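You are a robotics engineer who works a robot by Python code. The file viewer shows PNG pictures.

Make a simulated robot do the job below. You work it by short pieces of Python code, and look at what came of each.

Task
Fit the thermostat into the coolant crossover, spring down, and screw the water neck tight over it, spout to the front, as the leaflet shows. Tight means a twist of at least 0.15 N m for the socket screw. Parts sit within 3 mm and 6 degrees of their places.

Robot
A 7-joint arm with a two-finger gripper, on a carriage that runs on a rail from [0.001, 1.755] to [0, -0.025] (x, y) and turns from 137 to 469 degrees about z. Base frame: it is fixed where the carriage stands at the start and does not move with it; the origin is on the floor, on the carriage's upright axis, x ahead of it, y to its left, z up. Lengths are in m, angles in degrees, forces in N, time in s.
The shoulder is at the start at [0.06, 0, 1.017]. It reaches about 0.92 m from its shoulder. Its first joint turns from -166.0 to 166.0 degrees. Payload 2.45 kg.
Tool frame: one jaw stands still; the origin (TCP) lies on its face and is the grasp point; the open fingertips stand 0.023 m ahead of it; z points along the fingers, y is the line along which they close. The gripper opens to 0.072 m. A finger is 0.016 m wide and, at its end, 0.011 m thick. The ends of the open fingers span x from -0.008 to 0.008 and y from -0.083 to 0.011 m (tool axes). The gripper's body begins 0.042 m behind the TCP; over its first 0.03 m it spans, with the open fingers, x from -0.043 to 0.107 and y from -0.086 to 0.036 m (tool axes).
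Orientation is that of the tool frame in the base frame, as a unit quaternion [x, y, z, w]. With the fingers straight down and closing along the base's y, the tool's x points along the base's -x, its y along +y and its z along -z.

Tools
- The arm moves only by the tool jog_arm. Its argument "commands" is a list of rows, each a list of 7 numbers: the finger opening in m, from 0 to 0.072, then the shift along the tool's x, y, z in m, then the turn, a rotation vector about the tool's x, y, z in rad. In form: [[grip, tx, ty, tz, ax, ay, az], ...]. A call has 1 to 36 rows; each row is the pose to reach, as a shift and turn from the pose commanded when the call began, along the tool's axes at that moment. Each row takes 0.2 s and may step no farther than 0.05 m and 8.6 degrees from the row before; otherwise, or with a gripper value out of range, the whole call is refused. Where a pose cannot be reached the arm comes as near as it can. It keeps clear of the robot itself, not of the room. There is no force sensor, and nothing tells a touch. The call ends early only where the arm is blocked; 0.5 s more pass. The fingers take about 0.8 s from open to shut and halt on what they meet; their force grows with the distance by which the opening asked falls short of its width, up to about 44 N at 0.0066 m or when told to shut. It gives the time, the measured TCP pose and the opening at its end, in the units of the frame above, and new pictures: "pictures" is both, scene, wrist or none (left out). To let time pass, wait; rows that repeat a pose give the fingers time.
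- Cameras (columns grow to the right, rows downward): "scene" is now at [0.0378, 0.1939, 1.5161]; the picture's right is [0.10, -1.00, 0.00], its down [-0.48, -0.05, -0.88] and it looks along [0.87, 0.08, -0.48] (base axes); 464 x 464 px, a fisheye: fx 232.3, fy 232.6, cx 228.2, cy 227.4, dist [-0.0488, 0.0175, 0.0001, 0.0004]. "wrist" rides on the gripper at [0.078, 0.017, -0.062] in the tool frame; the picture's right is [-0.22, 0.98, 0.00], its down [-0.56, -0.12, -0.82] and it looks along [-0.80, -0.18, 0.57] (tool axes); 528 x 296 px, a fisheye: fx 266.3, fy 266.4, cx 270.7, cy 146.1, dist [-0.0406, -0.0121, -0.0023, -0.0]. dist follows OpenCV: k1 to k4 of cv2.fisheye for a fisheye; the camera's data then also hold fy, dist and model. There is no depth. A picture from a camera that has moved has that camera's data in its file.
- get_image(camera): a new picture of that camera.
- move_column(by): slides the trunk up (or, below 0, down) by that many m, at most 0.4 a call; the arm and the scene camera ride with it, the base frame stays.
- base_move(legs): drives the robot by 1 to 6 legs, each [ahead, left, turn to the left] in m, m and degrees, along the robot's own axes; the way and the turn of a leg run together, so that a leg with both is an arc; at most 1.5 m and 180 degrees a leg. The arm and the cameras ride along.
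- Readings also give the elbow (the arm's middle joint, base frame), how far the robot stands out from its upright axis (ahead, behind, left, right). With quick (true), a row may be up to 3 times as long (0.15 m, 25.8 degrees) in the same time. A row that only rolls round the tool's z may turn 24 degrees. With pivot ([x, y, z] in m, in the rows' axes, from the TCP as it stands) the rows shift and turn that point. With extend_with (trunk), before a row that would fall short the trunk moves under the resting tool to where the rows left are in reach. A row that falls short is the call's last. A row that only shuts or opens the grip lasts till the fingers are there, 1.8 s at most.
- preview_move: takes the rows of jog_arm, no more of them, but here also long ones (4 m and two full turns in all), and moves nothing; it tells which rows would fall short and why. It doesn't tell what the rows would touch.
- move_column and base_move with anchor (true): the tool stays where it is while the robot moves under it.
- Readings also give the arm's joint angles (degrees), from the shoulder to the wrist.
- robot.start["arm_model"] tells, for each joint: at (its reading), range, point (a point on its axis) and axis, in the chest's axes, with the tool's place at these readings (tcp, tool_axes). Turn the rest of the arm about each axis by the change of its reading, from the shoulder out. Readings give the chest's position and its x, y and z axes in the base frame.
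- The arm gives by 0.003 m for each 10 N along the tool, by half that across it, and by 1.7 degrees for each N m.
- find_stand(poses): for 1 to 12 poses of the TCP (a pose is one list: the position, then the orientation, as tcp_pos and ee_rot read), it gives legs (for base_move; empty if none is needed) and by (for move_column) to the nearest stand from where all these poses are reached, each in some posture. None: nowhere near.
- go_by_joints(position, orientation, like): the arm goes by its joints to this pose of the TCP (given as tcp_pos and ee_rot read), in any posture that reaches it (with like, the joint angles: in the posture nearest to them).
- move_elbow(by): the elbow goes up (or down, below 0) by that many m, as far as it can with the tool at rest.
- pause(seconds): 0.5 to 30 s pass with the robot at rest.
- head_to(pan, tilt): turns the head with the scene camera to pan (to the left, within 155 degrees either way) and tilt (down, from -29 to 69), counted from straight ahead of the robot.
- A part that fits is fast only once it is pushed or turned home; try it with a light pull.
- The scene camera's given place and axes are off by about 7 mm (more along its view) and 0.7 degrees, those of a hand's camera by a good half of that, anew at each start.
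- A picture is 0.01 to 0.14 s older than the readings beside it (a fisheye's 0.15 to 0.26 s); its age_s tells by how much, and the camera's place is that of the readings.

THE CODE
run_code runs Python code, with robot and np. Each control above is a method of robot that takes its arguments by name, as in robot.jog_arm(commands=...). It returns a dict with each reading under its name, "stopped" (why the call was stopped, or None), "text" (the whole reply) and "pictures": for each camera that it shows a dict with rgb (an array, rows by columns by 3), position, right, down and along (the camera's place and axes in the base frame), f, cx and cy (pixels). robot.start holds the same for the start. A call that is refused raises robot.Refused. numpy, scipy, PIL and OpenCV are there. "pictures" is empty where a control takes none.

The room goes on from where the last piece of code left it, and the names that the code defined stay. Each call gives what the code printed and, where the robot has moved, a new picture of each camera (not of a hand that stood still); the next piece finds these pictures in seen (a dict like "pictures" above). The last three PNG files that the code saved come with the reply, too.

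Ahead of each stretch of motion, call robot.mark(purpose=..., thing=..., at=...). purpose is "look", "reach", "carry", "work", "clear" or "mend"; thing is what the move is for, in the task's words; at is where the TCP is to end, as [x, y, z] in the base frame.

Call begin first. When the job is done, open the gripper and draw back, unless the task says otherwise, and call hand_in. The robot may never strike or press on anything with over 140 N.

Request:
begin()

```text
The code runs in /workdir/runs/start0.
time_s: 0.0
tcp_pos: [0.3753, -0.2632, 1.1496]
ee_rot: [0.0, 1.0, 0.0, 0.0]
width: 0.0721
joint angles: [47.0, 8.1, 7.9, 103.3, -24.4, 81.3, -61.9]
elbow: [0.1304, -0.0653, 1.4111]
trunk travel left (down, up): [-0.5, 0.09]
robot x, y, heading: [0.0027, 0.0013, 0.2]
stands out: [0.438, 0.228, 1.965, 0.35]
chest position: [0.0004, -0.0003, 1.0179]
chest axes: [[1.0, 0.0, 0.0], [0.0, 1.0, 0.0], [0.0, 0.0, 1.0]]
head pan, tilt: [5.5, 28.5]
at 0 s; pictures: scene, wrist
```

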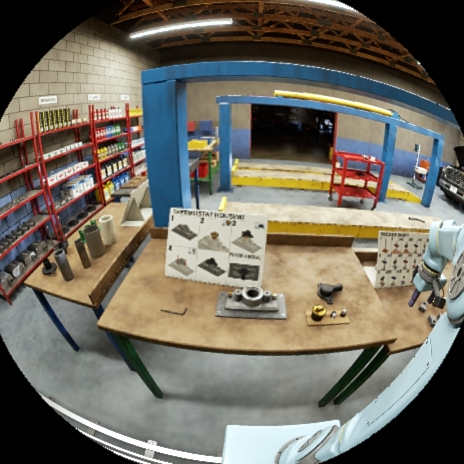

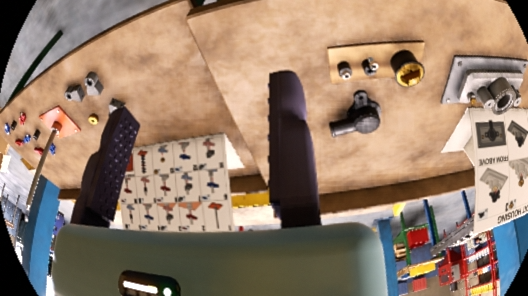

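```python
import PIL.Image as I, cv2, json
s=robot.start
for k,v in s.items():
    if k!='pictures': print(k, v)
for c,p in s['pictures'].items():
    print(c,{k:v for k,v in p.items() if k!='rgb'})
def crop(p,x0,y0,x1,y1,sc,name):
    im=I.fromarray(p['rgb'][y0:y1,x0:x1]).resize((int((x1-x0)*sc),int((y1-y0)*sc)),I.LANCZOS); im.save(name)
crop(s['pictures']['scene'],150,195,290,335,7,'a.png')
crop(s['pictures']['scene'],280,260,380,340,9,'b.png')
crop(s['pictures']['wrist'],310,20,528,240,4.5,'c.png')
```

```text
stopped None
text time_s: 0.0
tcp_pos: [0.3753, -0.2632, 1.1496]
ee_rot: [0.0, 1.0, 0.0, 0.0]
width: 0.0721
joint angles: [47.0, 8.1, 7.9, 103.3, -24.4, 81.3, -61.9]
elbow: [0.1304, -0.0653, 1.4111]
trunk travel left (down, up): [-0.5, 0.09]
robot x, y, heading: [0.0027, 0.0013, 0.2]
stands out: [0.438, 0.228, 1.965, 0.35]
chest position: [0.0004, -0.0003, 1.0179]
chest axes: [[1.0, 0.0, 0.0], [0.0, 1.0, 0.0], [0.0, 0.0, 1.0]]
head pan, tilt: [5.5, 28.5]
time_s 0.0
tcp_pos [0.3753, -0.2632, 1.1496]
ee_rot [0.0, 1.0, 0.0, 0.0]
width 0.0721
joint angles [47.0, 8.1, 7.9, 103.3, -24.4, 81.3, -61.9]
elbow [0.1304, -0.0653, 1.4111]
trunk travel left (down, up) [-0.5, 0.09]
robot x, y, heading [0.0027, 0.0013, 0.2]
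stands out [0.438, 0.228, 1.965, 0.35]
chest position [0.0004, -0.0003, 1.0179]
chest axes [[1.0, 0.0, 0.0], [0.0, 1.0, 0.0], [0.0, 0.0, 1.0]]
head pan, tilt [5.5, 28.5]
arm_model {'at': [46.96, 8.1, 7.9, 103.33, -24.42, 81.26, -61.92], 'range': [[-164.0, 164.0], [-84.0, 118.0], [-147.0, 147.0], [2.0, 147.0], [-164.0, 164.0], [-164.0, 164.0], [-172.0, 172.0]], 'point': [[0.06, 0.0, -0.1684], [0.06, 0.0, 0.0], [0.0717, -0.0125, 0.1205], [0.1285, -0.0656, 0.3965], [0.2143, -0.1354, 0.3944], [0.3745, -0.2637, 0.3141], [0.3745, -0.2637, 0.2441]], 'axis': [[0.0, 0.0, -1.0], [0.7308, 0.6826, 0.0], [0.0962, -0.103, 0.99], [0.631, 0.7755, 0.0194], [0.7268, -0.5823, -0.3641], [0.7641, 0.4075, -0.5002], [0.0, 0.0, -1.0]], 'slides': [False, False, False, False, False, False, False], 'tcp': [0.3745, -0.2637, 0.1325], 'tool_axes': [[-1.0, 0.0001, 0.0], [0.0001, 1.0, 0.0], [0.0, 0.0, -1.0]]}
scene {'position': array([0.0378, 0.1939, 1.5161]), 'right': array([ 0.0953, -0.9954,  0.    ]), 'down': array([-0.4757, -0.0455, -0.8785]), 'along': array([ 0.8745,  0.0838, -0.4778]), 'f': 232.3, 'cx': 228.2, 'cy': 227.4, 'fy': 232.6, 'dist': array([-0.0488,  0.0175,  0.0001,  0.0004]), 'model': 'fisheye', 'age_s': 0.19}
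wrist {'position': array([ 0.2965, -0.2488,  1.2117]), 'right': array([ 0.2168,  0.9762, -0.0018]), 'down': array([ 0.5598, -0.1229,  0.8195]), 'along': array([ 0.7999, -0.1786, -0.573 ]), 'f': 266.3, 'cx': 270.7, 'cy': 146.1, 'fy': 266.4, 'dist': array([-0.0406, -0.0121, -0.0023, -0.    ]), 'model': 'fisheye', 'age_s': 0.235}
at 0 s; pictures: a.png, b.png, c.png
```

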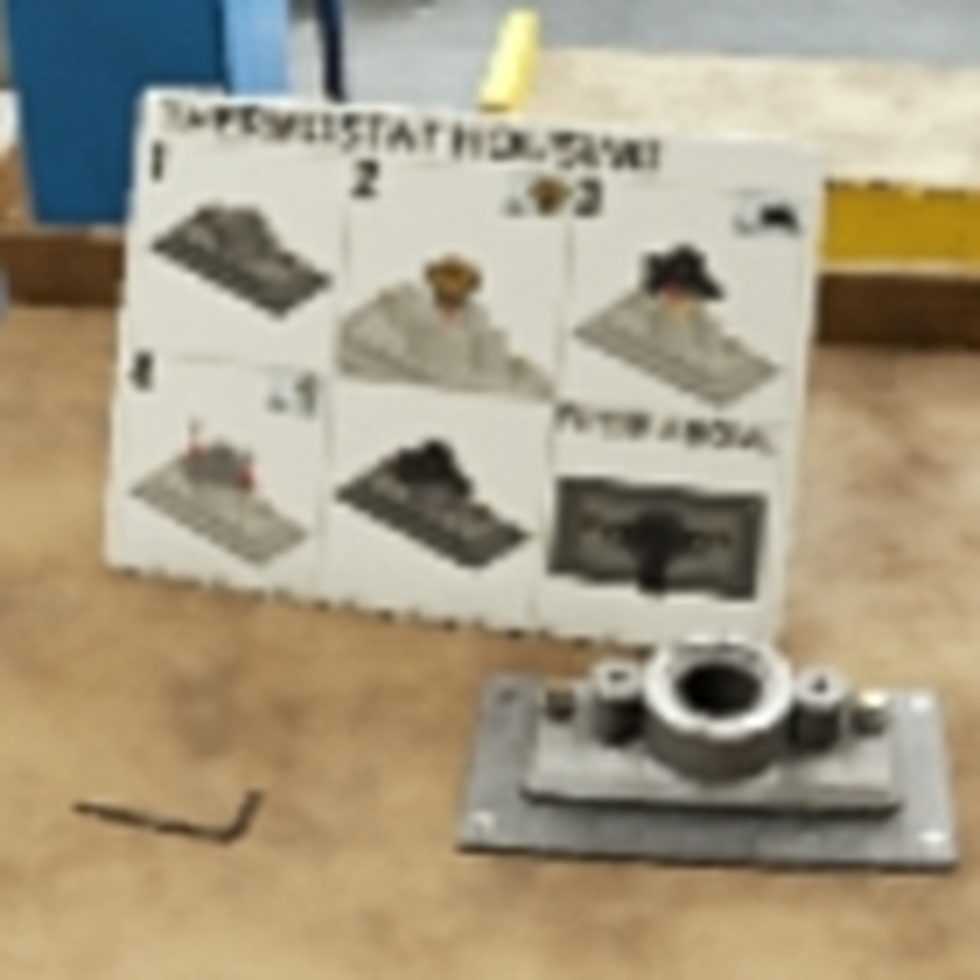

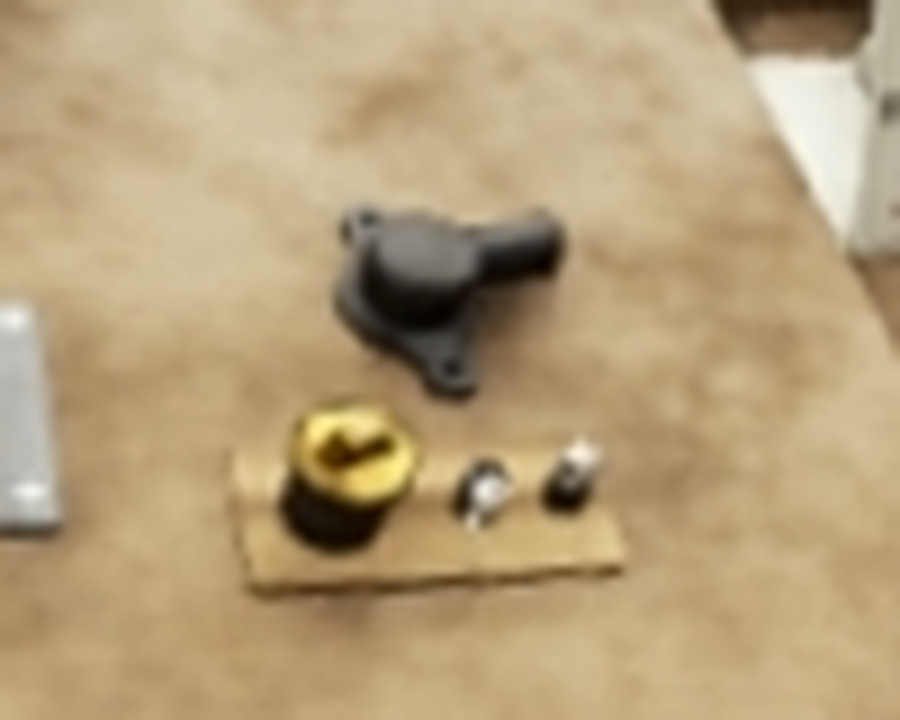

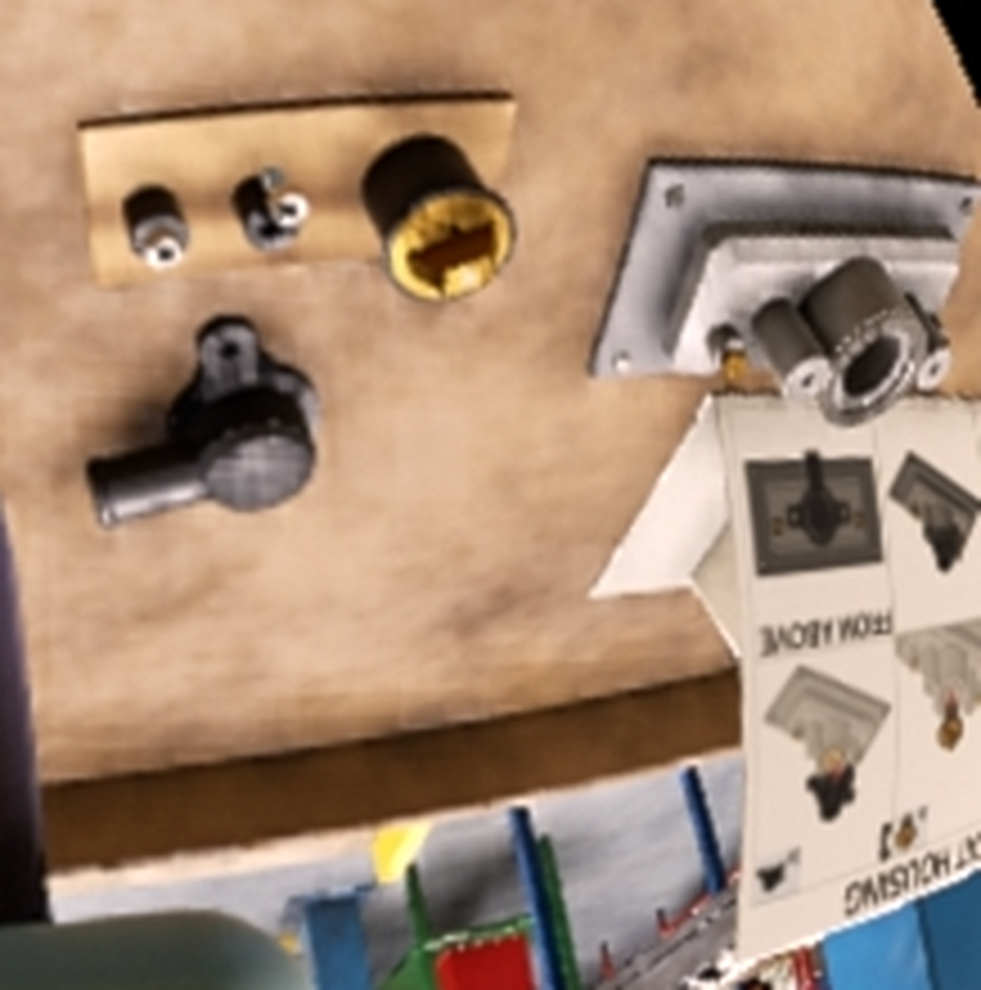

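```python
from scipy.spatial.transform import Rotation as R
def ray(p,u,v):
    K=np.array([[p['f'],0,p['cx']],[0,p.get('fy',p['f']),p['cy']],[0,0,1.]])
    xd=(u-p['cx'])/p['f']; yd=(v-p['cy'])/p.get('fy',p['f'])
    td=np.hypot(xd,yd); k=p['dist']; t=td
    for _ in range(30):
        t=t-(t*(1+k[0]*t**2+k[1]*t**4+k[2]*t**6+k[3]*t**8)-td)/(1+3*k[0]*t**2+5*k[1]*t**4+7*k[2]*t**6+9*k[3]*t**8)
    if td<1e-9: d=np.array([0,0,1.])
    else: d=np.array([np.sin(t)*xd/td,np.sin(t)*yd/td,np.cos(t)])
    w=d[0]*p['right']+d[1]*p['down']+d[2]*p['along']
    return np.array(p['position']),w/np.linalg.norm(w)
def proj(p,X):
    X=np.atleast_2d(X)-p['position']
    x=X@p['right'];y=X@p['down'];z=X@p['along']
    r=np.hypot(x,y); t=np.arctan2(r,z);k=p['dist']
    td=t*(1+k[0]*t**2+k[1]*t**4+k[2]*t**6+k[3]*t**8)
    r=np.maximum(r,1e-12)
    return np.stack([p['cx']+p['f']*td*x/r,p['cy']+p.get('fy',p['f'])*td*y/r],-1)
def onz(p,u,v,z):
    o,d=ray(p,u,v); return o+d*(z-o[2])/d[2]
def tri(obs):
    A=np.zeros((3,3));b=np.zeros(3);rs=[]
    for p,u,v in obs:
        o,d=ray(p,u,v);M=np.eye(3)-np.outer(d,d);A+=M;b+=M@o;rs.append((o,M))
    X=np.linalg.solve(A,b)
    return X,[round(float(np.linalg.norm(M@(X-o))),4) for o,M in rs]
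np.set_printoptions(precision=4,suppress=True)
S0=s['pictures']['scene'];W0=s['pictures']['wrist']
def sa(x,y): return (S0,150+x/7-.5,195+y/7-.5)
def sb(x,y): return (S0,280+x/9-.5,260+y/9-.5)
def wc(x,y): return (W0,310+x/4.5-.5,20+y/4.5-.5)
for n,o in dict(thermo=[sb(355,455),wc(450,245)],sock=[sb(582,455),wc(163,250)],wing=[sb(488,492),wc(290,208)],neckhole=[sb(450,370),wc(228,348)],
  necktop=[sb(420,250),wc(258,465)],spout=[sb(553,235),wc(97,495)],boardFR=[sb(625,570),wc(80,127)],boardFL=[sb(250,590),wc(514,97)],
  bore=[sa(717,685),wc(872,372)],bossR=[sa(820,685),wc(808,381)],bossL=[sa(617,678),wc(935,370)],plateFR=[sa(955,862),wc(650,160)],plateBR=[sa(940,690),wc(592,375)]).items():
    print(n,*tri(o))
crop(W0,325,45,435,145,9,'a.png')
```

```text
thermo [ 0.578  -0.0813  0.9013] [0.0005, 0.0005]
sock [ 0.5796 -0.1897  0.8903] [0.0009, 0.0009]
wing [ 0.5654 -0.1421  0.8886] [0.0005, 0.0005]
neckhole [ 0.6635 -0.1564  0.8602] [0.0003, 0.0003]
necktop [ 0.7153 -0.1459  0.8857] [0.001, 0.001]
spout [ 0.7265 -0.2199  0.8828] [0.0012, 0.0012]
boardFR [ 0.5419 -0.2123  0.8585] [0.0009, 0.0009]
boardFL [ 0.5407 -0.0407  0.8609] [0.0002, 0.0002]
bore [0.6396 0.166  0.9279] [0.0009, 0.0009]
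bossR [0.638  0.1132 0.9318] [0.0006, 0.0006]
bossL [0.6368 0.2173 0.9319] [0.0008, 0.0008]
plateFR [0.5751 0.036  0.8609] [0.0017, 0.0017]
plateBR [0.7017 0.0348 0.8657] [0.0011, 0.0011]
at 0 s; pictures: a.png
```

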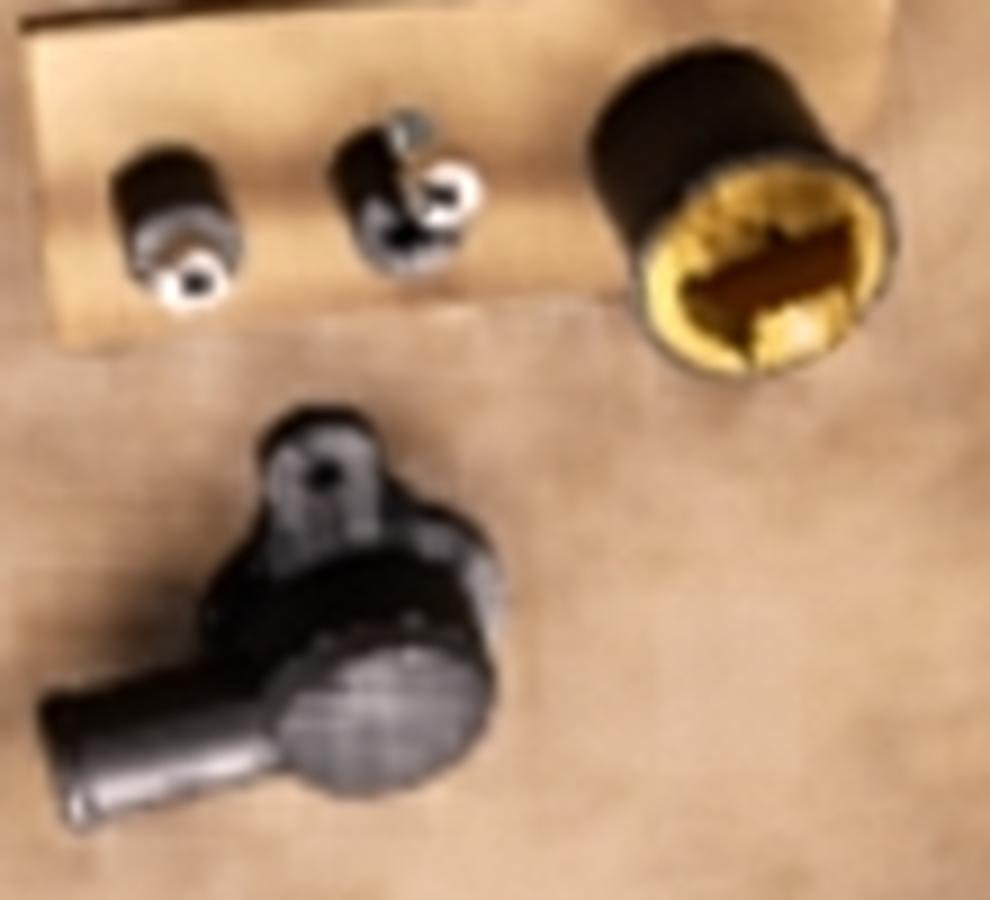

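```python
def wd(x,y): return (W0,325+x/9-.5,45+y/9-.5)
print('tip',tri([sb(470,520),wd(410,130)]))
print('head',tri([sb(488,492),wd(445,195)]))
print('holder2',tri([sb(485,478),wd(405,235)]))
print('leaflet BR bottom',tri([sa(775,645),wc(712,397)]))
print('leaflet TR',tri([sa(825,145),wc(742,955)]))
for n,o in dict(keyend=sa(75,805),keycorner=sa(232,835),keyshort=sa(257,792),leafBL=sa(103,565)).items(): print(n,onz(*o,0.856))
# average frames
def avg(cam,n=6):
    ps=[robot.get_image(camera=cam) for _ in range(n)]
    p=dict(ps[-1]['pictures'][cam]); p['rgb']=np.mean([q['pictures'][cam]['rgb'] for q in ps],0).round().astype(np.uint8); print(ps[-1]['text'][:300]); return p
Sa=avg('scene',4)
print(np.abs(Sa['rgb'].astype(int)-S0['rgb']).mean())
crop(Sa,295,295,360,330,15,'a.png')
crop(Sa,160,203,275,292,9,'b.png')
im=I.fromarray(W0['rgb']).resize((1584,888),I.LANCZOS); im.save('c.png')
```

```text
tip (array([ 0.5691, -0.1422,  0.8659]), [0.0003, 0.0003])
head (array([ 0.5658, -0.1422,  0.8887]), [0.0009, 0.0009])
holder2 (array([ 0.5808, -0.1471,  0.8808]), [0.0012, 0.0012])
leaflet BR bottom (array([0.7352, 0.1301, 0.8628]), [0.0038, 0.0038])
leaflet TR (array([0.8754, 0.1178, 1.1207]), [0.0011, 0.0011])
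keyend [0.5732 0.5043 0.856 ]
keycorner [0.5679 0.4133 0.856 ]
keyshort [0.6006 0.407  0.856 ]
leafBL [0.7747 0.5514 0.856 ]
taken
0.6205069609591756
at 0 s; pictures: a.png, b.png, c.png
```

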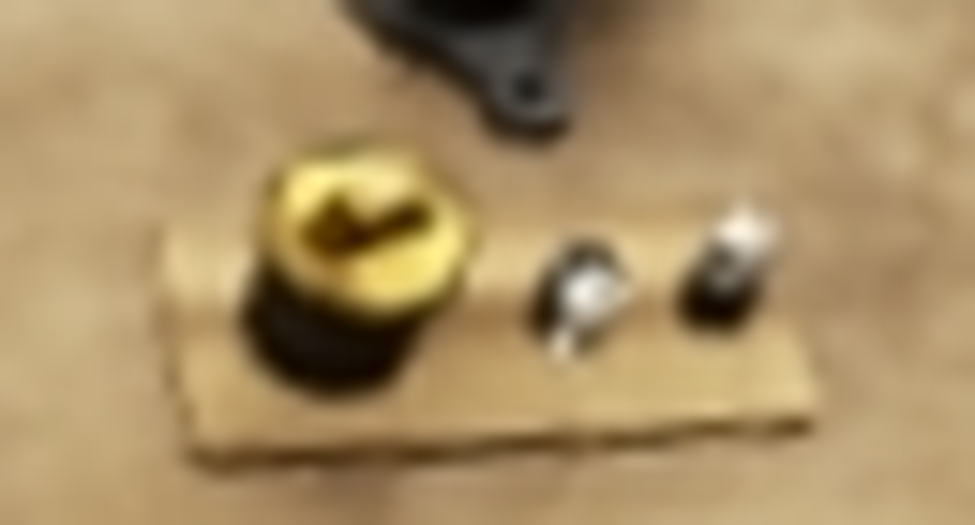

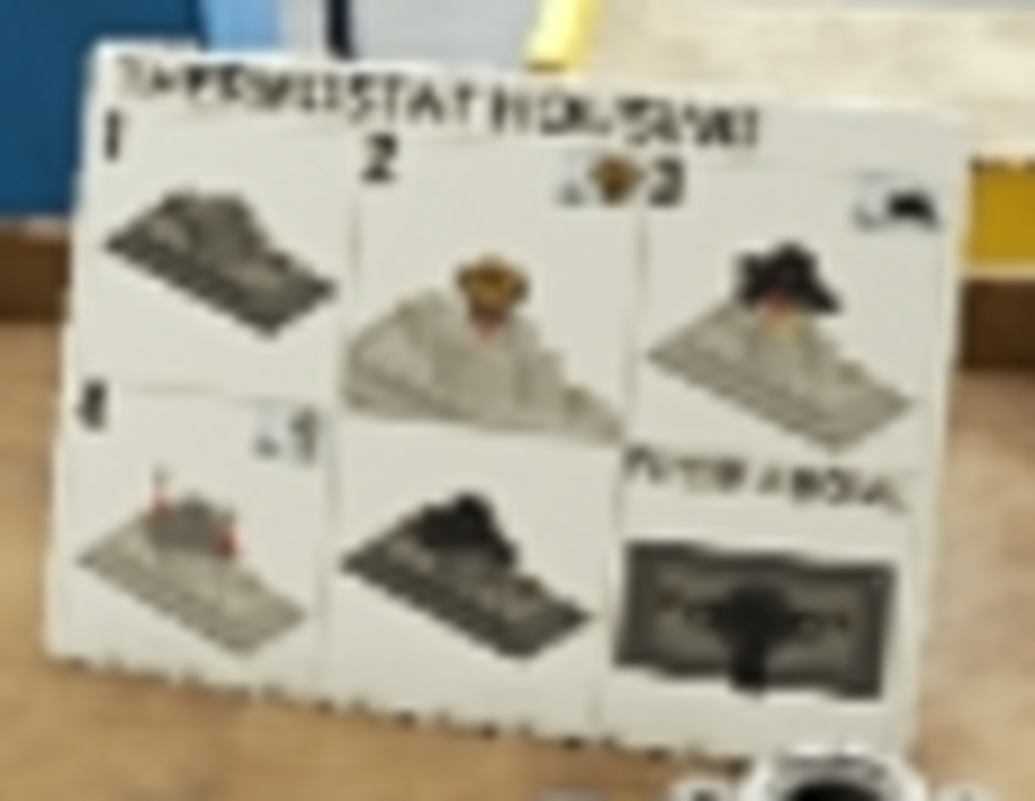

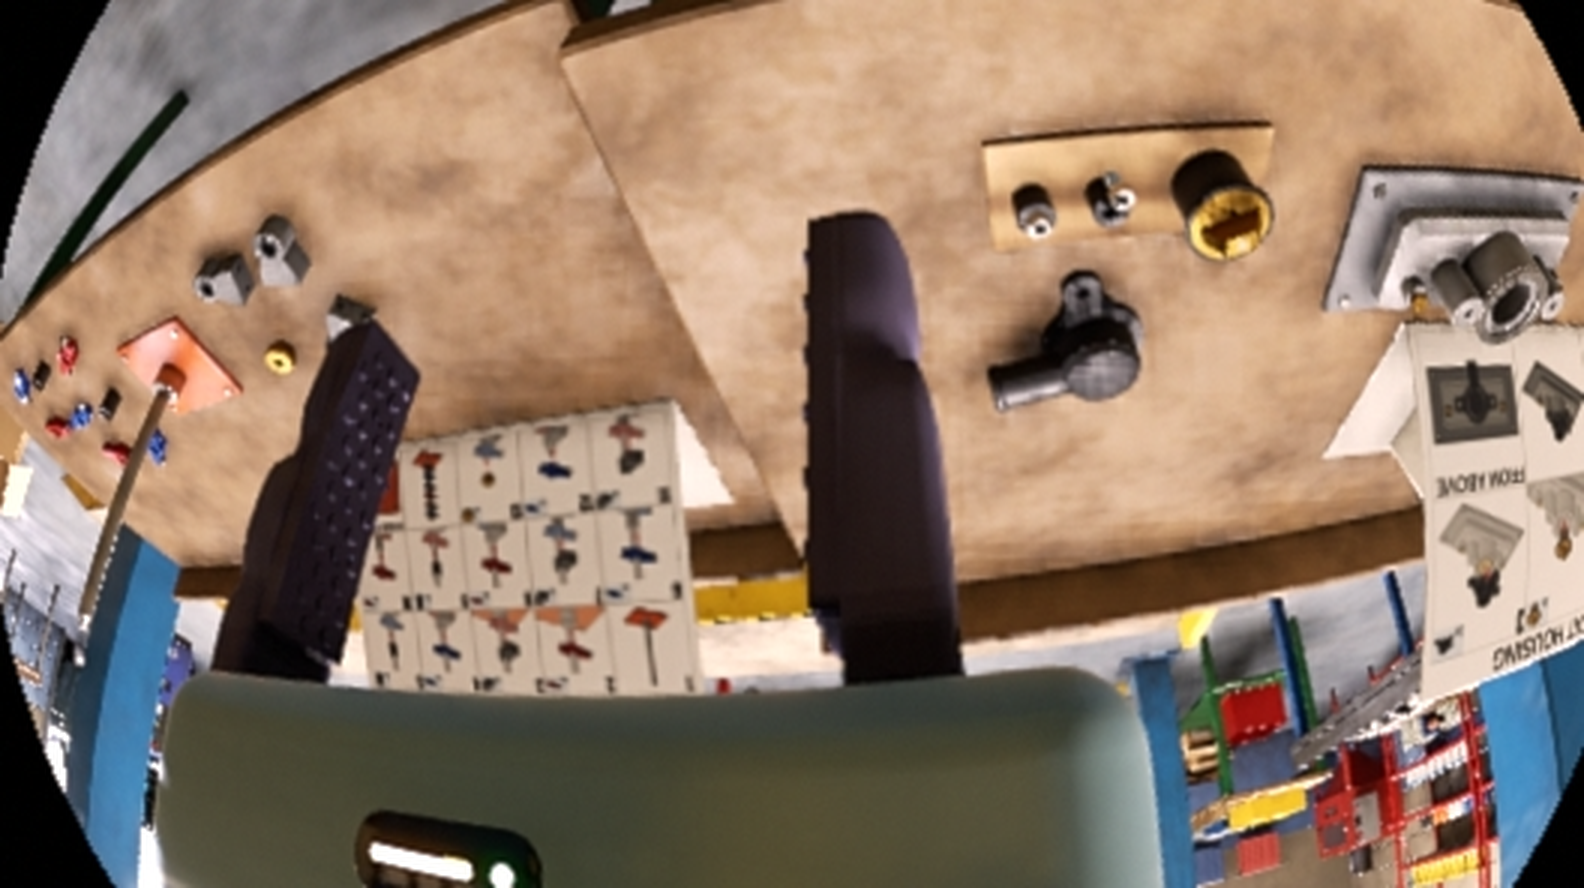

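```python
a=onz(*wd(690,295),0.90);b=onz(*wd(855,245),0.90);print(a,b,np.degrees(np.arctan2(*(b-a)[[1,0]])))
a=onz(S0,295+305/15-.5,295+240/15-.5,0.90);b=onz(S0,295+430/15-.5,295+210/15-.5,0.90);print(a,b,np.degrees(np.arctan2(*(b-a)[[1,0]])))
R0=R.from_quat([0,1,0,0])
def ori(yaw,pitch=0,roll=0):
    # yaw about base z (deg); pitch about tool y; roll about tool x
    return R.from_euler('z',yaw,degrees=True)*R0*R.from_euler('y',pitch,degrees=True)*R.from_euler('x',roll,degrees=True)
cmd=dict(p=np.array(s['tcp_pos'],float),r=R0,g=0.072)
last=s; PICS=[]
def mkrows(way,vmax=0.04,wmax=7.5,ease=True):
    # way: list of (pos,rot,grip); a smooth path through them
    P=[cmd['p']]+[np.array(w[0],float) for w in way]; Q=[cmd['r']]+[w[1] for w in way]; G=[cmd['g']]+[w[2] for w in way]
    L=[max(np.linalg.norm(P[i+1]-P[i])/vmax,np.degrees((Q[i].inv()*Q[i+1]).magnitude())/wmax,1e-3) for i in range(len(way))]
    T=sum(L);C=np.r_[0,np.cumsum(L)]
    if ease and T>1.0:
        n=int(np.ceil(T+1.2)); w=np.ones(n); w[0]=0.5; w[-1]=0.3
        ts=np.cumsum(w)/w.sum()*T
    else:
        n=int(np.ceil(T)); ts=np.arange(1,n+1)/n*T
    out=[]
    for t in ts:
        i=min(np.searchsorted(C,t-1e-9)-1,len(way)-1);i=max(i,0);f=(t-C[i])/L[i]
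        out.append((P[i]+(P[i+1]-P[i])*f,Q[i]*R.from_rotvec((Q[i].inv()*Q[i+1]).as_rotvec()*f),G[i]+(G[i+1]-G[i])*f))
    return out
def torows(poses):
    return [[float(np.clip(g,0,0.072)),*map(float,cmd['r'].inv().apply(p-cmd['p'])),*map(float,(cmd['r'].inv()*r).as_rotvec())] for p,r,g in poses]
def show(r):
    q=R.from_quat(r['ee_rot']); e=(q*R0.inv()).as_euler('ZYX',degrees=True)
    print('t',r['time_s'],'tcp',r['tcp_pos'],'ypr',e.round(2),'w',r['width'],'J',r['joint angles'],'stopped',r['stopped'],'| err mm',((np.array(r['tcp_pos'])-cmd['p'])*1000).round(1))
def run(poses,pics='both',**kw):
    global last
    r=robot.jog_arm(commands=torows(poses),pictures=pics,**kw)
    cmd.update(p=np.array(poses[-1][0],float),r=poses[-1][1],g=poses[-1][2]); last=r; show(r)
    if r['stopped']: print(r['text'])
    for c,p in r['pictures'].items(): p['tcp']=np.array(r['tcp_pos']);p['rot']=R.from_quat(r['ee_rot'])
    PICS.append(r['pictures'])
    return r
def go(way,pics='both',**kw):
    mk={k:kw.pop(k) for k in ('vmax','wmax','ease') if k in kw}
    return run(mkrows(way,**mk),pics,**kw)
def prev(way): print(robot.preview_move(commands=torows([(np.array(p,float),r,g) for p,r,g in way]))['text'])
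prev([([0.56,-0.08,1.0],ori(0),0.05),([0.58,-0.08,0.92],ori(0),0.05),([0.58,-0.08,0.92],ori(-60),0.05),([0.64,0.166,0.98],ori(-60),0.05),([0.64,0.166,0.98],ori(0),0.05)])
```

```text
[ 0.5859 -0.0954  0.9   ] [ 0.5763 -0.0616  0.9   ] 105.91573027410286
[ 0.5769 -0.0654  0.9   ] [ 0.5855 -0.1     0.9   ] -76.08506684676081
every row is in reach
at 0 s; pictures: scene, wrist
```

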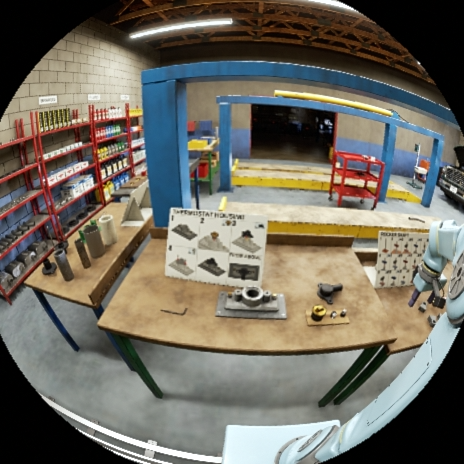

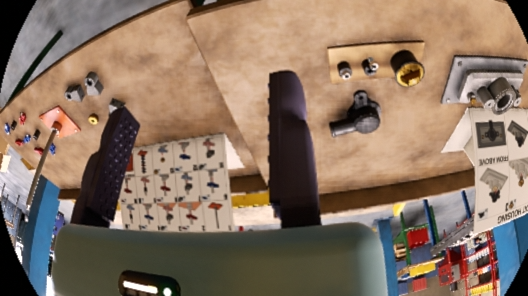

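```python
robot.mark(purpose="reach",thing="thermostat",at=[0.578,-0.081,0.925])
r=go([([0.535,-0.118,0.98],ori(-10),0.06)])
W1=r['pictures']['wrist']
def big(p,name,sc=3): I.fromarray(p['rgb']).resize((int(p['rgb'].shape[1]*sc),int(p['rgb'].shape[0]*sc)),I.LANCZOS).save(name)
big(W1,'a.png')
```

```text
t 2.3 tcp [0.5346, -0.1193, 0.9817] ypr [-9.87 -0.22  0.13] w 0.0602 J [22.1, 28.7, 10.8, 104.8, -21.4, 54.8, -12.6] stopped None | err mm [-0.4 -1.3  1.7]
at 2 s; pictures: scene, wrist, a.png
```

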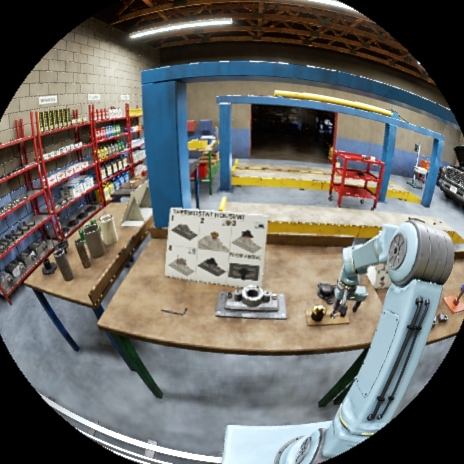

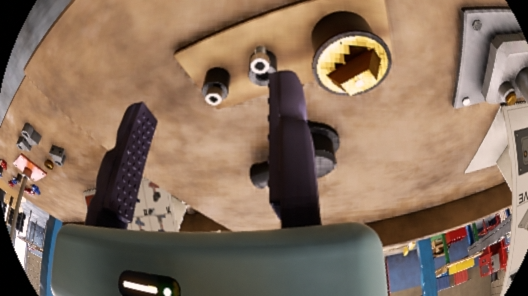

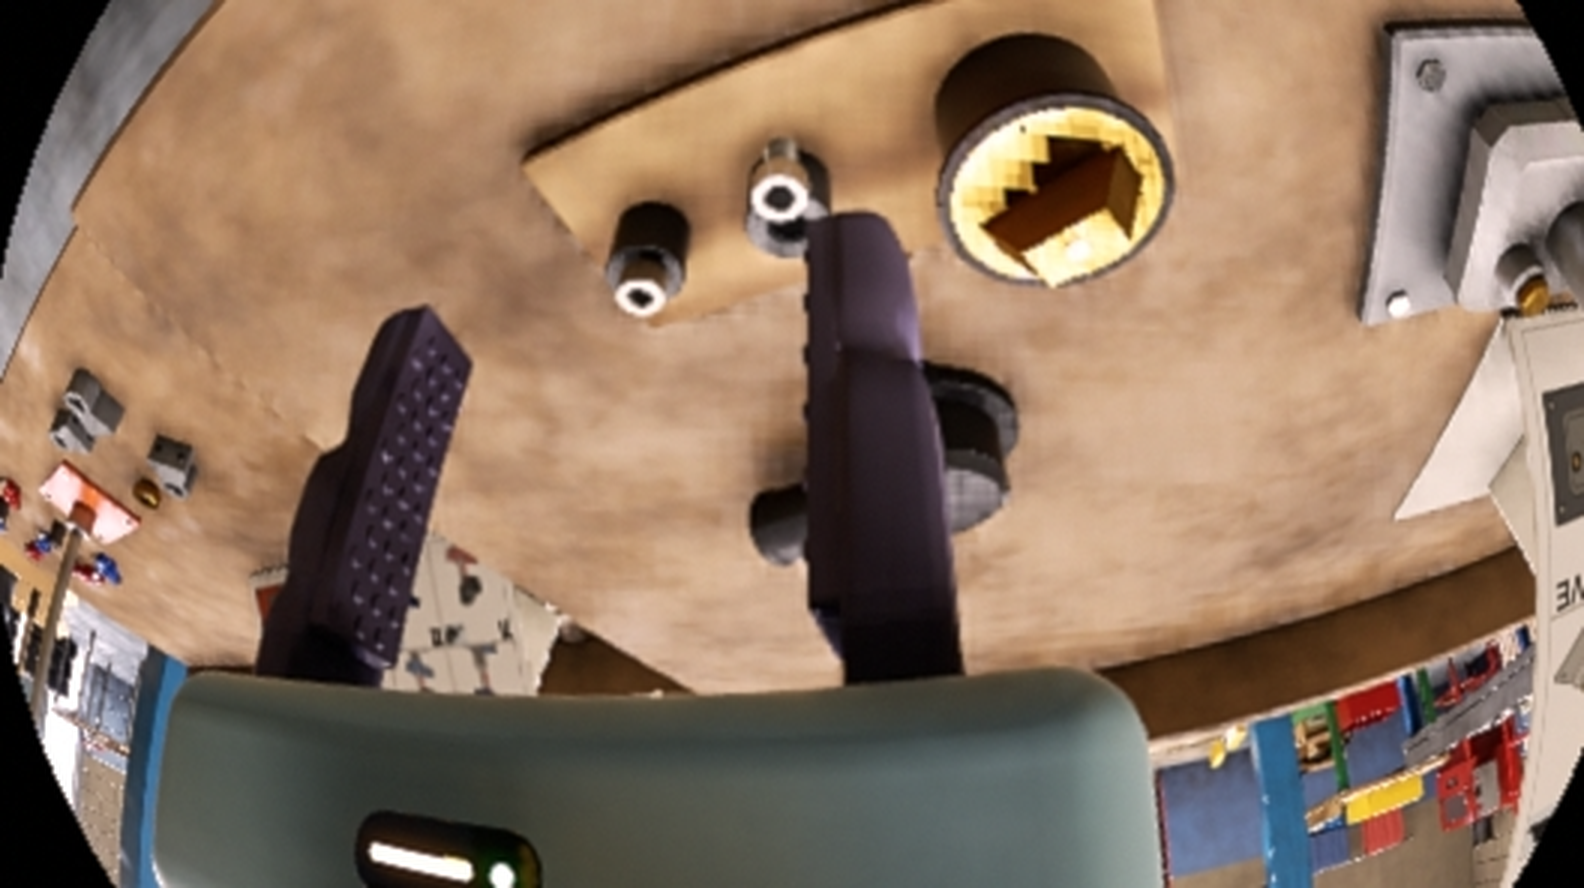

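```python
r2=robot.get_image(camera='wrist'); print(r2['text']); 
W1b=r2['pictures']['wrist']; print(W1b['position'],W1['position'],W1['age_s'],W1b['age_s'], np.abs(W1b['rgb'].astype(int)-W1['rgb']).mean())
crop(W1b,300,0,400,105,10,'a.png')
crop(W1b,190,35,290,115,10,'b.png')
```

```text
taken
[ 0.462  -0.0906  1.0429] [ 0.462  -0.0906  1.0429] 0.246 0.246 1.2917178542178542
at 2 s; pictures: a.png, b.png
```

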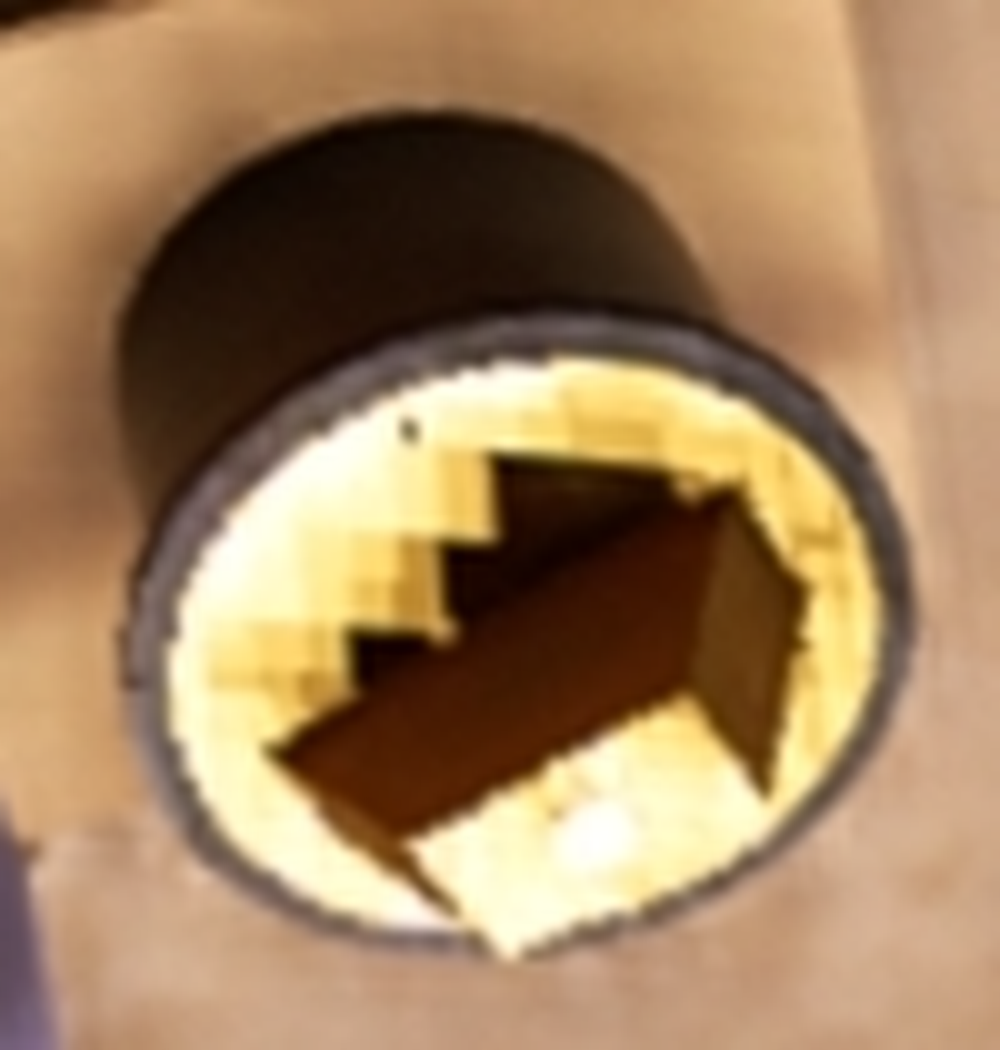

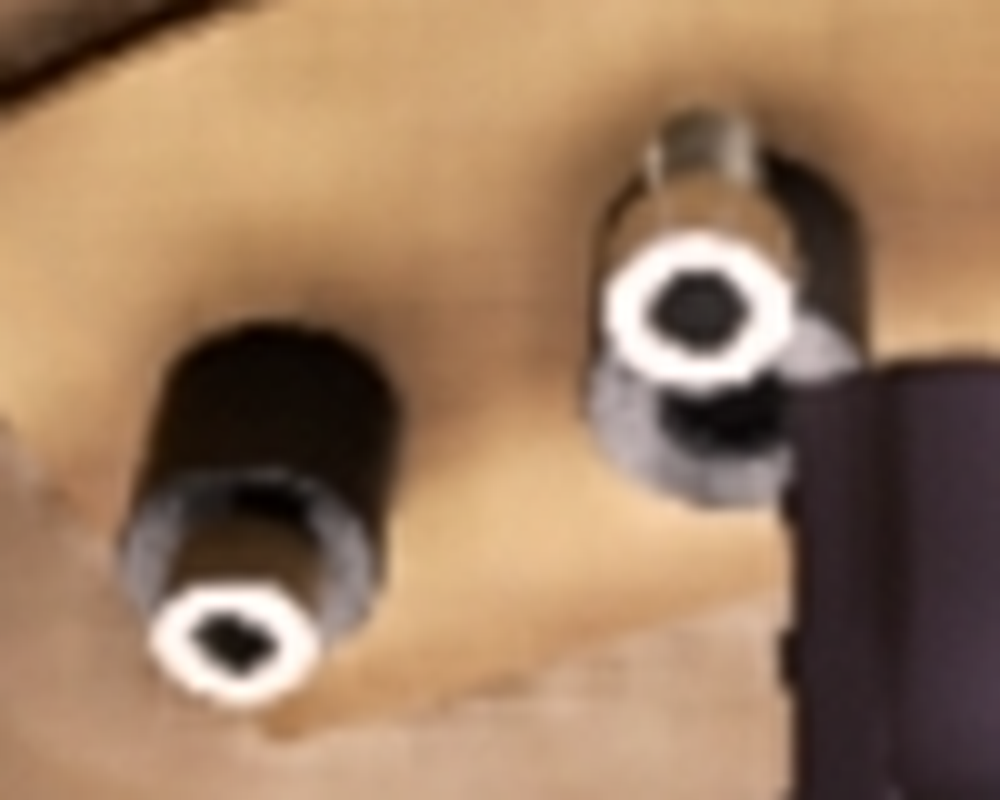

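```python
from scipy.optimize import least_squares
W0['tcp']=np.array(s['tcp_pos']);W0['rot']=R0
for p in (W0,W1):
    print(p['rot'].inv().apply(p['position']-p['tcp']),p['rot'].inv().apply([p['right'],p['down'],p['along']]))
def C(p,x0,y0,sc): return lambda x,y:(p,x0+x/sc-.5,y0+y/sc-.5)
def fitcircle(obs,x0,fixz=None):
    def res(x):
        z=x[2] if fixz is None else fixz
        out=[]
        for p,u,v in obs:
            X=onz(p,u,v,z); out.append((np.hypot(*(X[:2]-x[:2]))-x[3])/np.linalg.norm(X-p['position'])*p['f'])
        return np.array(out)
    o=least_squares(res,x0,x_scale=0.001); return o.x,np.round(o.fun,2)
ca=C(W1,300,0,10);cb=C(W1,190,35,10)
ring1=[ca(165,680),ca(215,540),ca(330,425),ca(560,355),ca(720,395),ca(830,485),ca(880,620),ca(840,740),ca(215,820),ca(400,925)]
ring0=[wd(645,290),wd(680,215),wd(780,163),wd(850,185),wd(882,245),wd(850,320),wd(740,370),wd(675,345)]
print(fitcircle(ring1+ring0,[0.58,-0.08,0.9,0.025]))
for z in (0.89,0.895,0.9): print(z,fitcircle(ring1,[0.58,-0.08,0.9,0.025],z)[0])
print('top',tri([ca(595,830),wd(803,332)]))
print('c1',tri([ca(265,750),wd(680,290)]),'c2',tri([ca(735,490),wd(850,215)]))
print('t1',tri([ca(410,845),wd(755,330)]),'t2',tri([ca(695,695),wd(838,295)]))
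print('screw A',tri([cb(235,642),wd(193,283)]),'screw B',tri([cb(700,310),wd(445,195)]),'tip',tri([cb(703,150),wd(410,133)]))
for z in (0.91,0.915):
  pts=np.array([onz(*ca(*q),z) for q in [(410,845),(695,695),(770,800),(510,965)]]);print(pts,pts.mean(0),np.linalg.norm(pts-np.roll(pts,1,0),axis=1), np.degrees(np.arctan2(*(pts[1]-pts[0])[[1,0]])),np.degrees(np.arctan2(*(pts[2]-pts[3])[[1,0]])))
# finger overlay
def overlay(p,pts,name,box=None,sc=3,col=(0,255,0)):
    x0,y0,x1,y1=box or (0,0,p['rgb'].shape[1],p['rgb'].shape[0])
    im=np.array(I.fromarray(p['rgb'][y0:y1,x0:x1]).resize((int((x1-x0)*sc),int((y1-y0)*sc)),I.BICUBIC))
    for u,v in proj(p,np.array(pts)): cv2.circle(im,(int(round((u+.5-x0)*sc)),int(round((v+.5-y0)*sc))),2,col,-1)
    I.fromarray(im).save(name)
T=[[x,y,z] for x in(-.008,.008) for y in(0,.011,-0.0602,-0.0712) for z in (0.023,0.013,0,-0.02)]
overlay(W1,W1['tcp']+W1['rot'].apply(T),'a.png',(60,50,360,250),5)
```

```text
[ 0.0788  0.0144 -0.0621] [[-0.2168  0.9762  0.0018]
 [-0.5598 -0.1229 -0.8195]
 [-0.7999 -0.1786  0.573 ]]
[ 0.0762  0.016  -0.0615] [[-0.2174  0.976  -0.0001]
 [-0.5614 -0.1252 -0.8181]
 [-0.7985 -0.1778  0.5751]]
(array([ 0.5845, -0.0792,  0.899 ,  0.0258]), array([ 0.34, -0.53, -0.36,  0.07, -0.54, -0.32,  0.88,  0.49,  0.5 ,
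        0.83, -0.3 ,  0.55,  1.45,  0.39, -0.31, -1.19, -1.68, -1.83]))
0.89 [ 0.5928 -0.0785  1.9739  0.0276]
0.895 [ 0.5885 -0.0789  0.8999  0.0267]
0.9 [ 0.5842 -0.0793  0.9     0.0258]
top (array([ 0.582 , -0.079 ,  0.9178]), [0.0012, 0.0012])
c1 (array([ 0.5823, -0.099 ,  0.903 ]), [0.0004, 0.0004]) c2 (array([ 0.5739, -0.0617,  0.8964]), [0.0015, 0.0015])
t1 (array([ 0.5771, -0.091 ,  0.9208]), [0.0007, 0.0007]) t2 (array([ 0.5787, -0.0698,  0.9117]), [0.0008, 0.0008])
screw A (array([ 0.5808, -0.1896,  0.8917]), [0.0013, 0.0013]) screw B (array([ 0.5672, -0.1423,  0.8898]), [0.0009, 0.0009]) tip (array([ 0.5681, -0.143 ,  0.8687]), [0.0001, 0.0001])
[[ 0.5884 -0.0911  0.91  ]
 [ 0.5813 -0.0695  0.91  ]
 [ 0.5924 -0.0654  0.91  ]
 [ 0.6023 -0.0864  0.91  ]] [ 0.5911 -0.0781  0.91  ] [0.0147 0.0227 0.0118 0.0232] 108.24734623895911 115.43531034976745
[[ 0.5836 -0.0911  0.915 ]
 [ 0.5768 -0.0703  0.915 ]
 [ 0.5875 -0.0664  0.915 ]
 [ 0.597  -0.0865  0.915 ]] [ 0.5862 -0.0786  0.915 ] [0.0142 0.0219 0.0114 0.0223] 108.2473462389591 115.43531034976718
at 2 s; pictures: a.png
```

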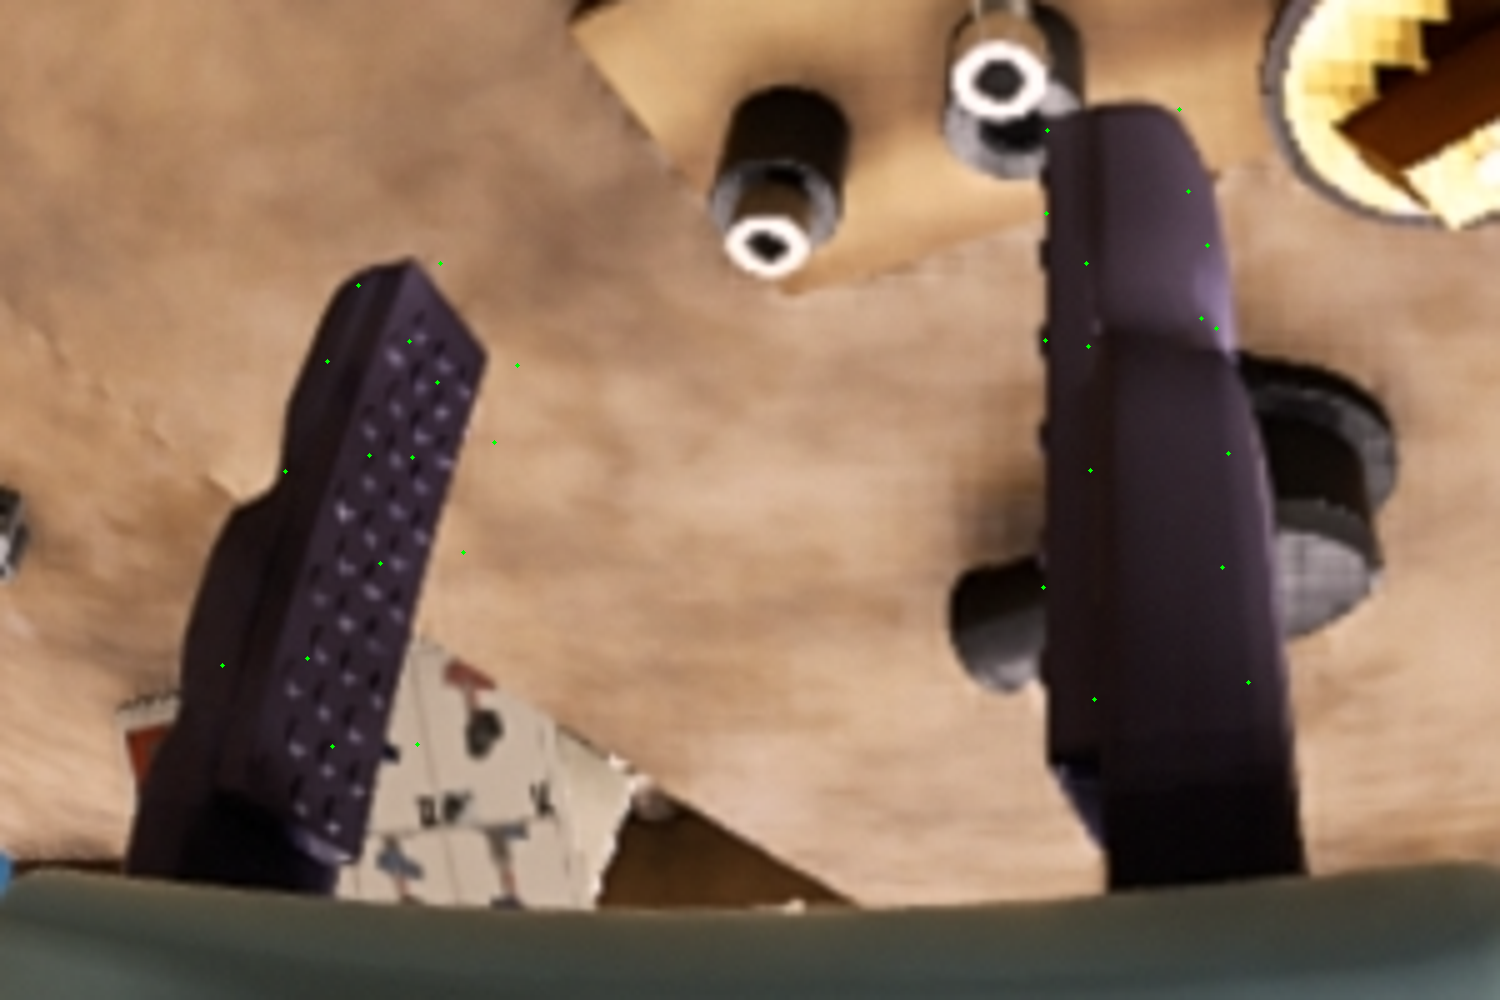

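```python
def hold(poses,n=1): return poses+[poses[-1]]*n
def go(way,pics='both',settle=1,**kw):
    mk={k:kw.pop(k) for k in ('vmax','wmax','ease') if k in kw}
    return run(hold(mkrows(way,**mk),settle),pics,**kw)
def ydir(yaw): return ori(yaw).apply([0,1,0])
def xdir(yaw): return ori(yaw).apply([1,0,0])
c=np.array([0.583,-0.079,0.958])
r=go([(c+ydir(-70)*0.011,ori(-70),0.026)])
W2=r['pictures']['wrist']; big(W2,'a.png')
def camin(p): 
    print('cam in meas',p['rot'].inv().apply(p['position']-p['tcp']),'in cmd',cmd['r'].inv().apply(p['position']-cmd['p']), cmd['r'].inv().apply([p['right'],p['along']]))
camin(W2)
```

```text
t 4.8 tcp [0.5941, -0.0771, 0.9581] ypr [-70.3   -0.07  -0.09] w 0.0265 J [4.4, 35.9, -5.4, 95.3, -11.2, 57.1, 43.5] stopped None | err mm [ 0.8 -1.9  0.1]
cam in meas [ 0.0774  0.015  -0.0624] in cmd [ 0.0754  0.0156 -0.0624] [[-0.2228  0.9749 -0.0003]
 [-0.8003 -0.1826  0.5711]]
at 5 s; pictures: scene, wrist, a.png
```

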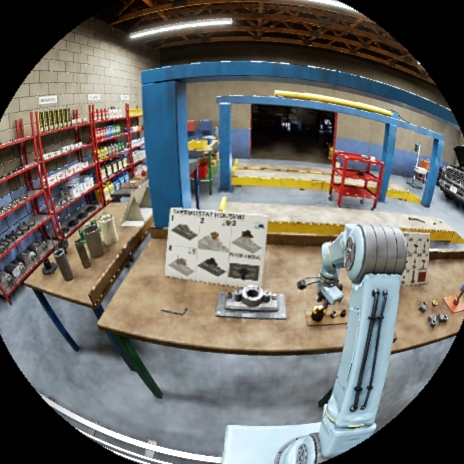

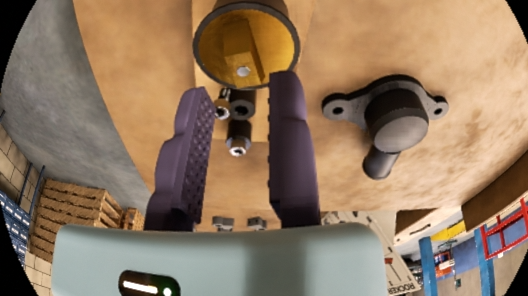

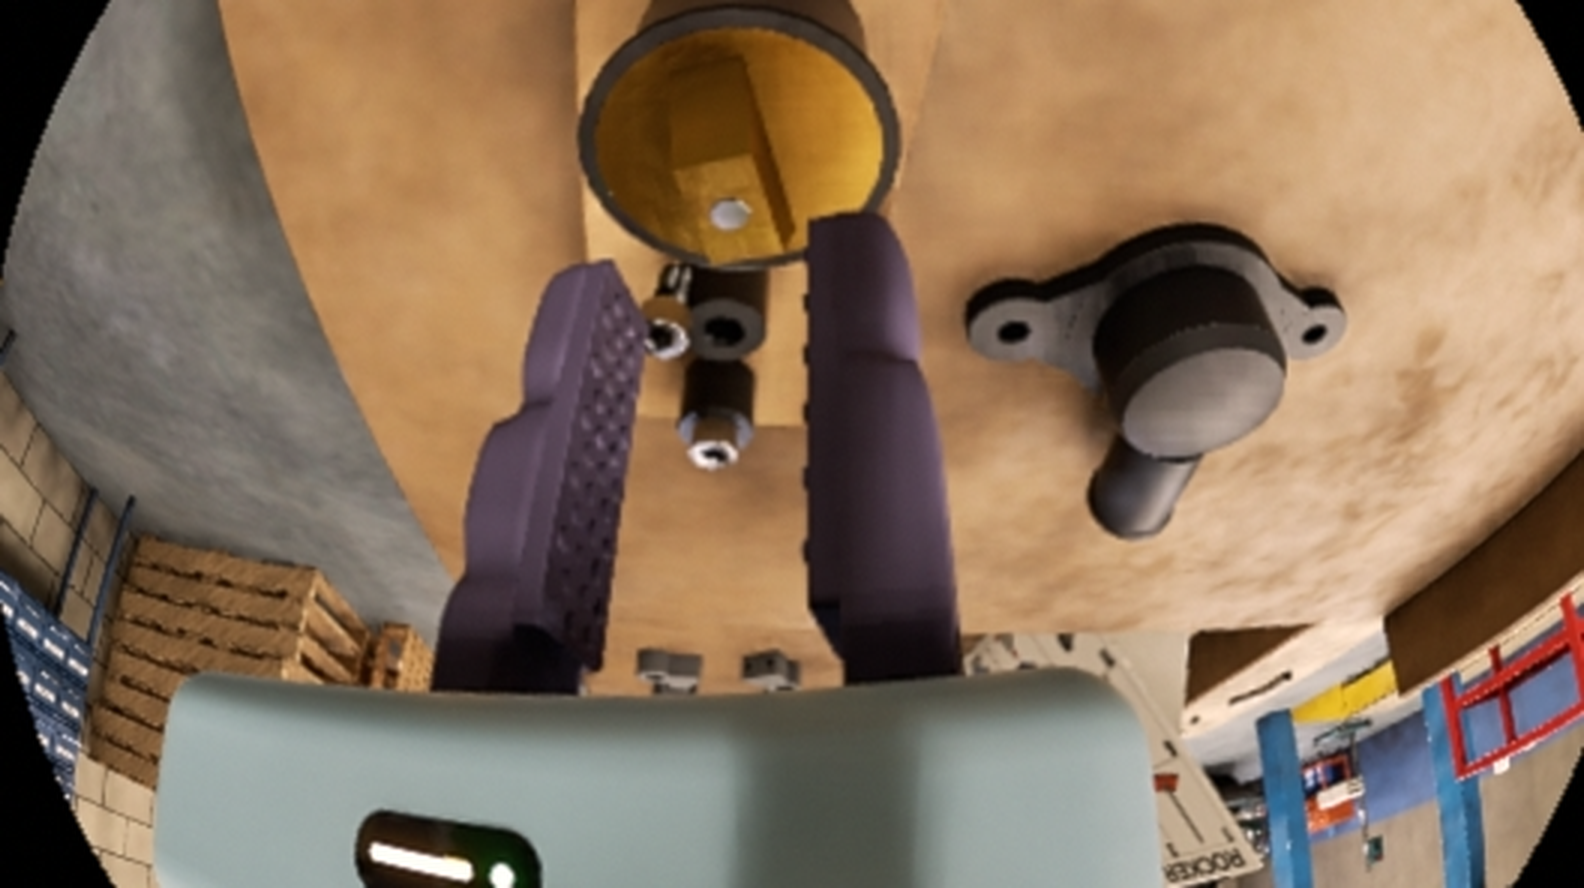

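```python
def gcrop(p,x0,y0,x1,y1,sc,name,gam=1.0,step=10):
    a=p['rgb'][y0:y1,x0:x1].astype(float)/255
    a=(a**gam*255).astype(np.uint8)
    im=I.fromarray(a).resize((int((x1-x0)*sc),int((y1-y0)*sc)),I.BICUBIC)
    if name: im.save(name)
    return im
def wavg(p0,n=6,cam='wrist'):
    p=dict(p0); p['rgb']=np.mean([robot.get_image(camera=cam)['pictures'][cam]['rgb'] for _ in range(n)],0).round().astype(np.uint8); return p
W2=wavg(W2)
gcrop(W2,180,0,310,170,7,'a.png',0.7)
gcrop(W2,310,60,460,190,7,'b.png',0.6)
ims=[gcrop(W0,95,90,155,150,8,None,.7),gcrop(W1,110,90,170,150,8,None,.7),gcrop(W2,170,75,230,135,8,None,.7),gcrop(W1,255,55,315,115,8,None,.7)]
o=I.new('RGB',(960,960))
for i,m in enumerate(ims): o.paste(m,(480*(i%2),480*(i//2)))
o.save('c.png')
```

```text
at 5 s; pictures: a.png, b.png, c.png
```

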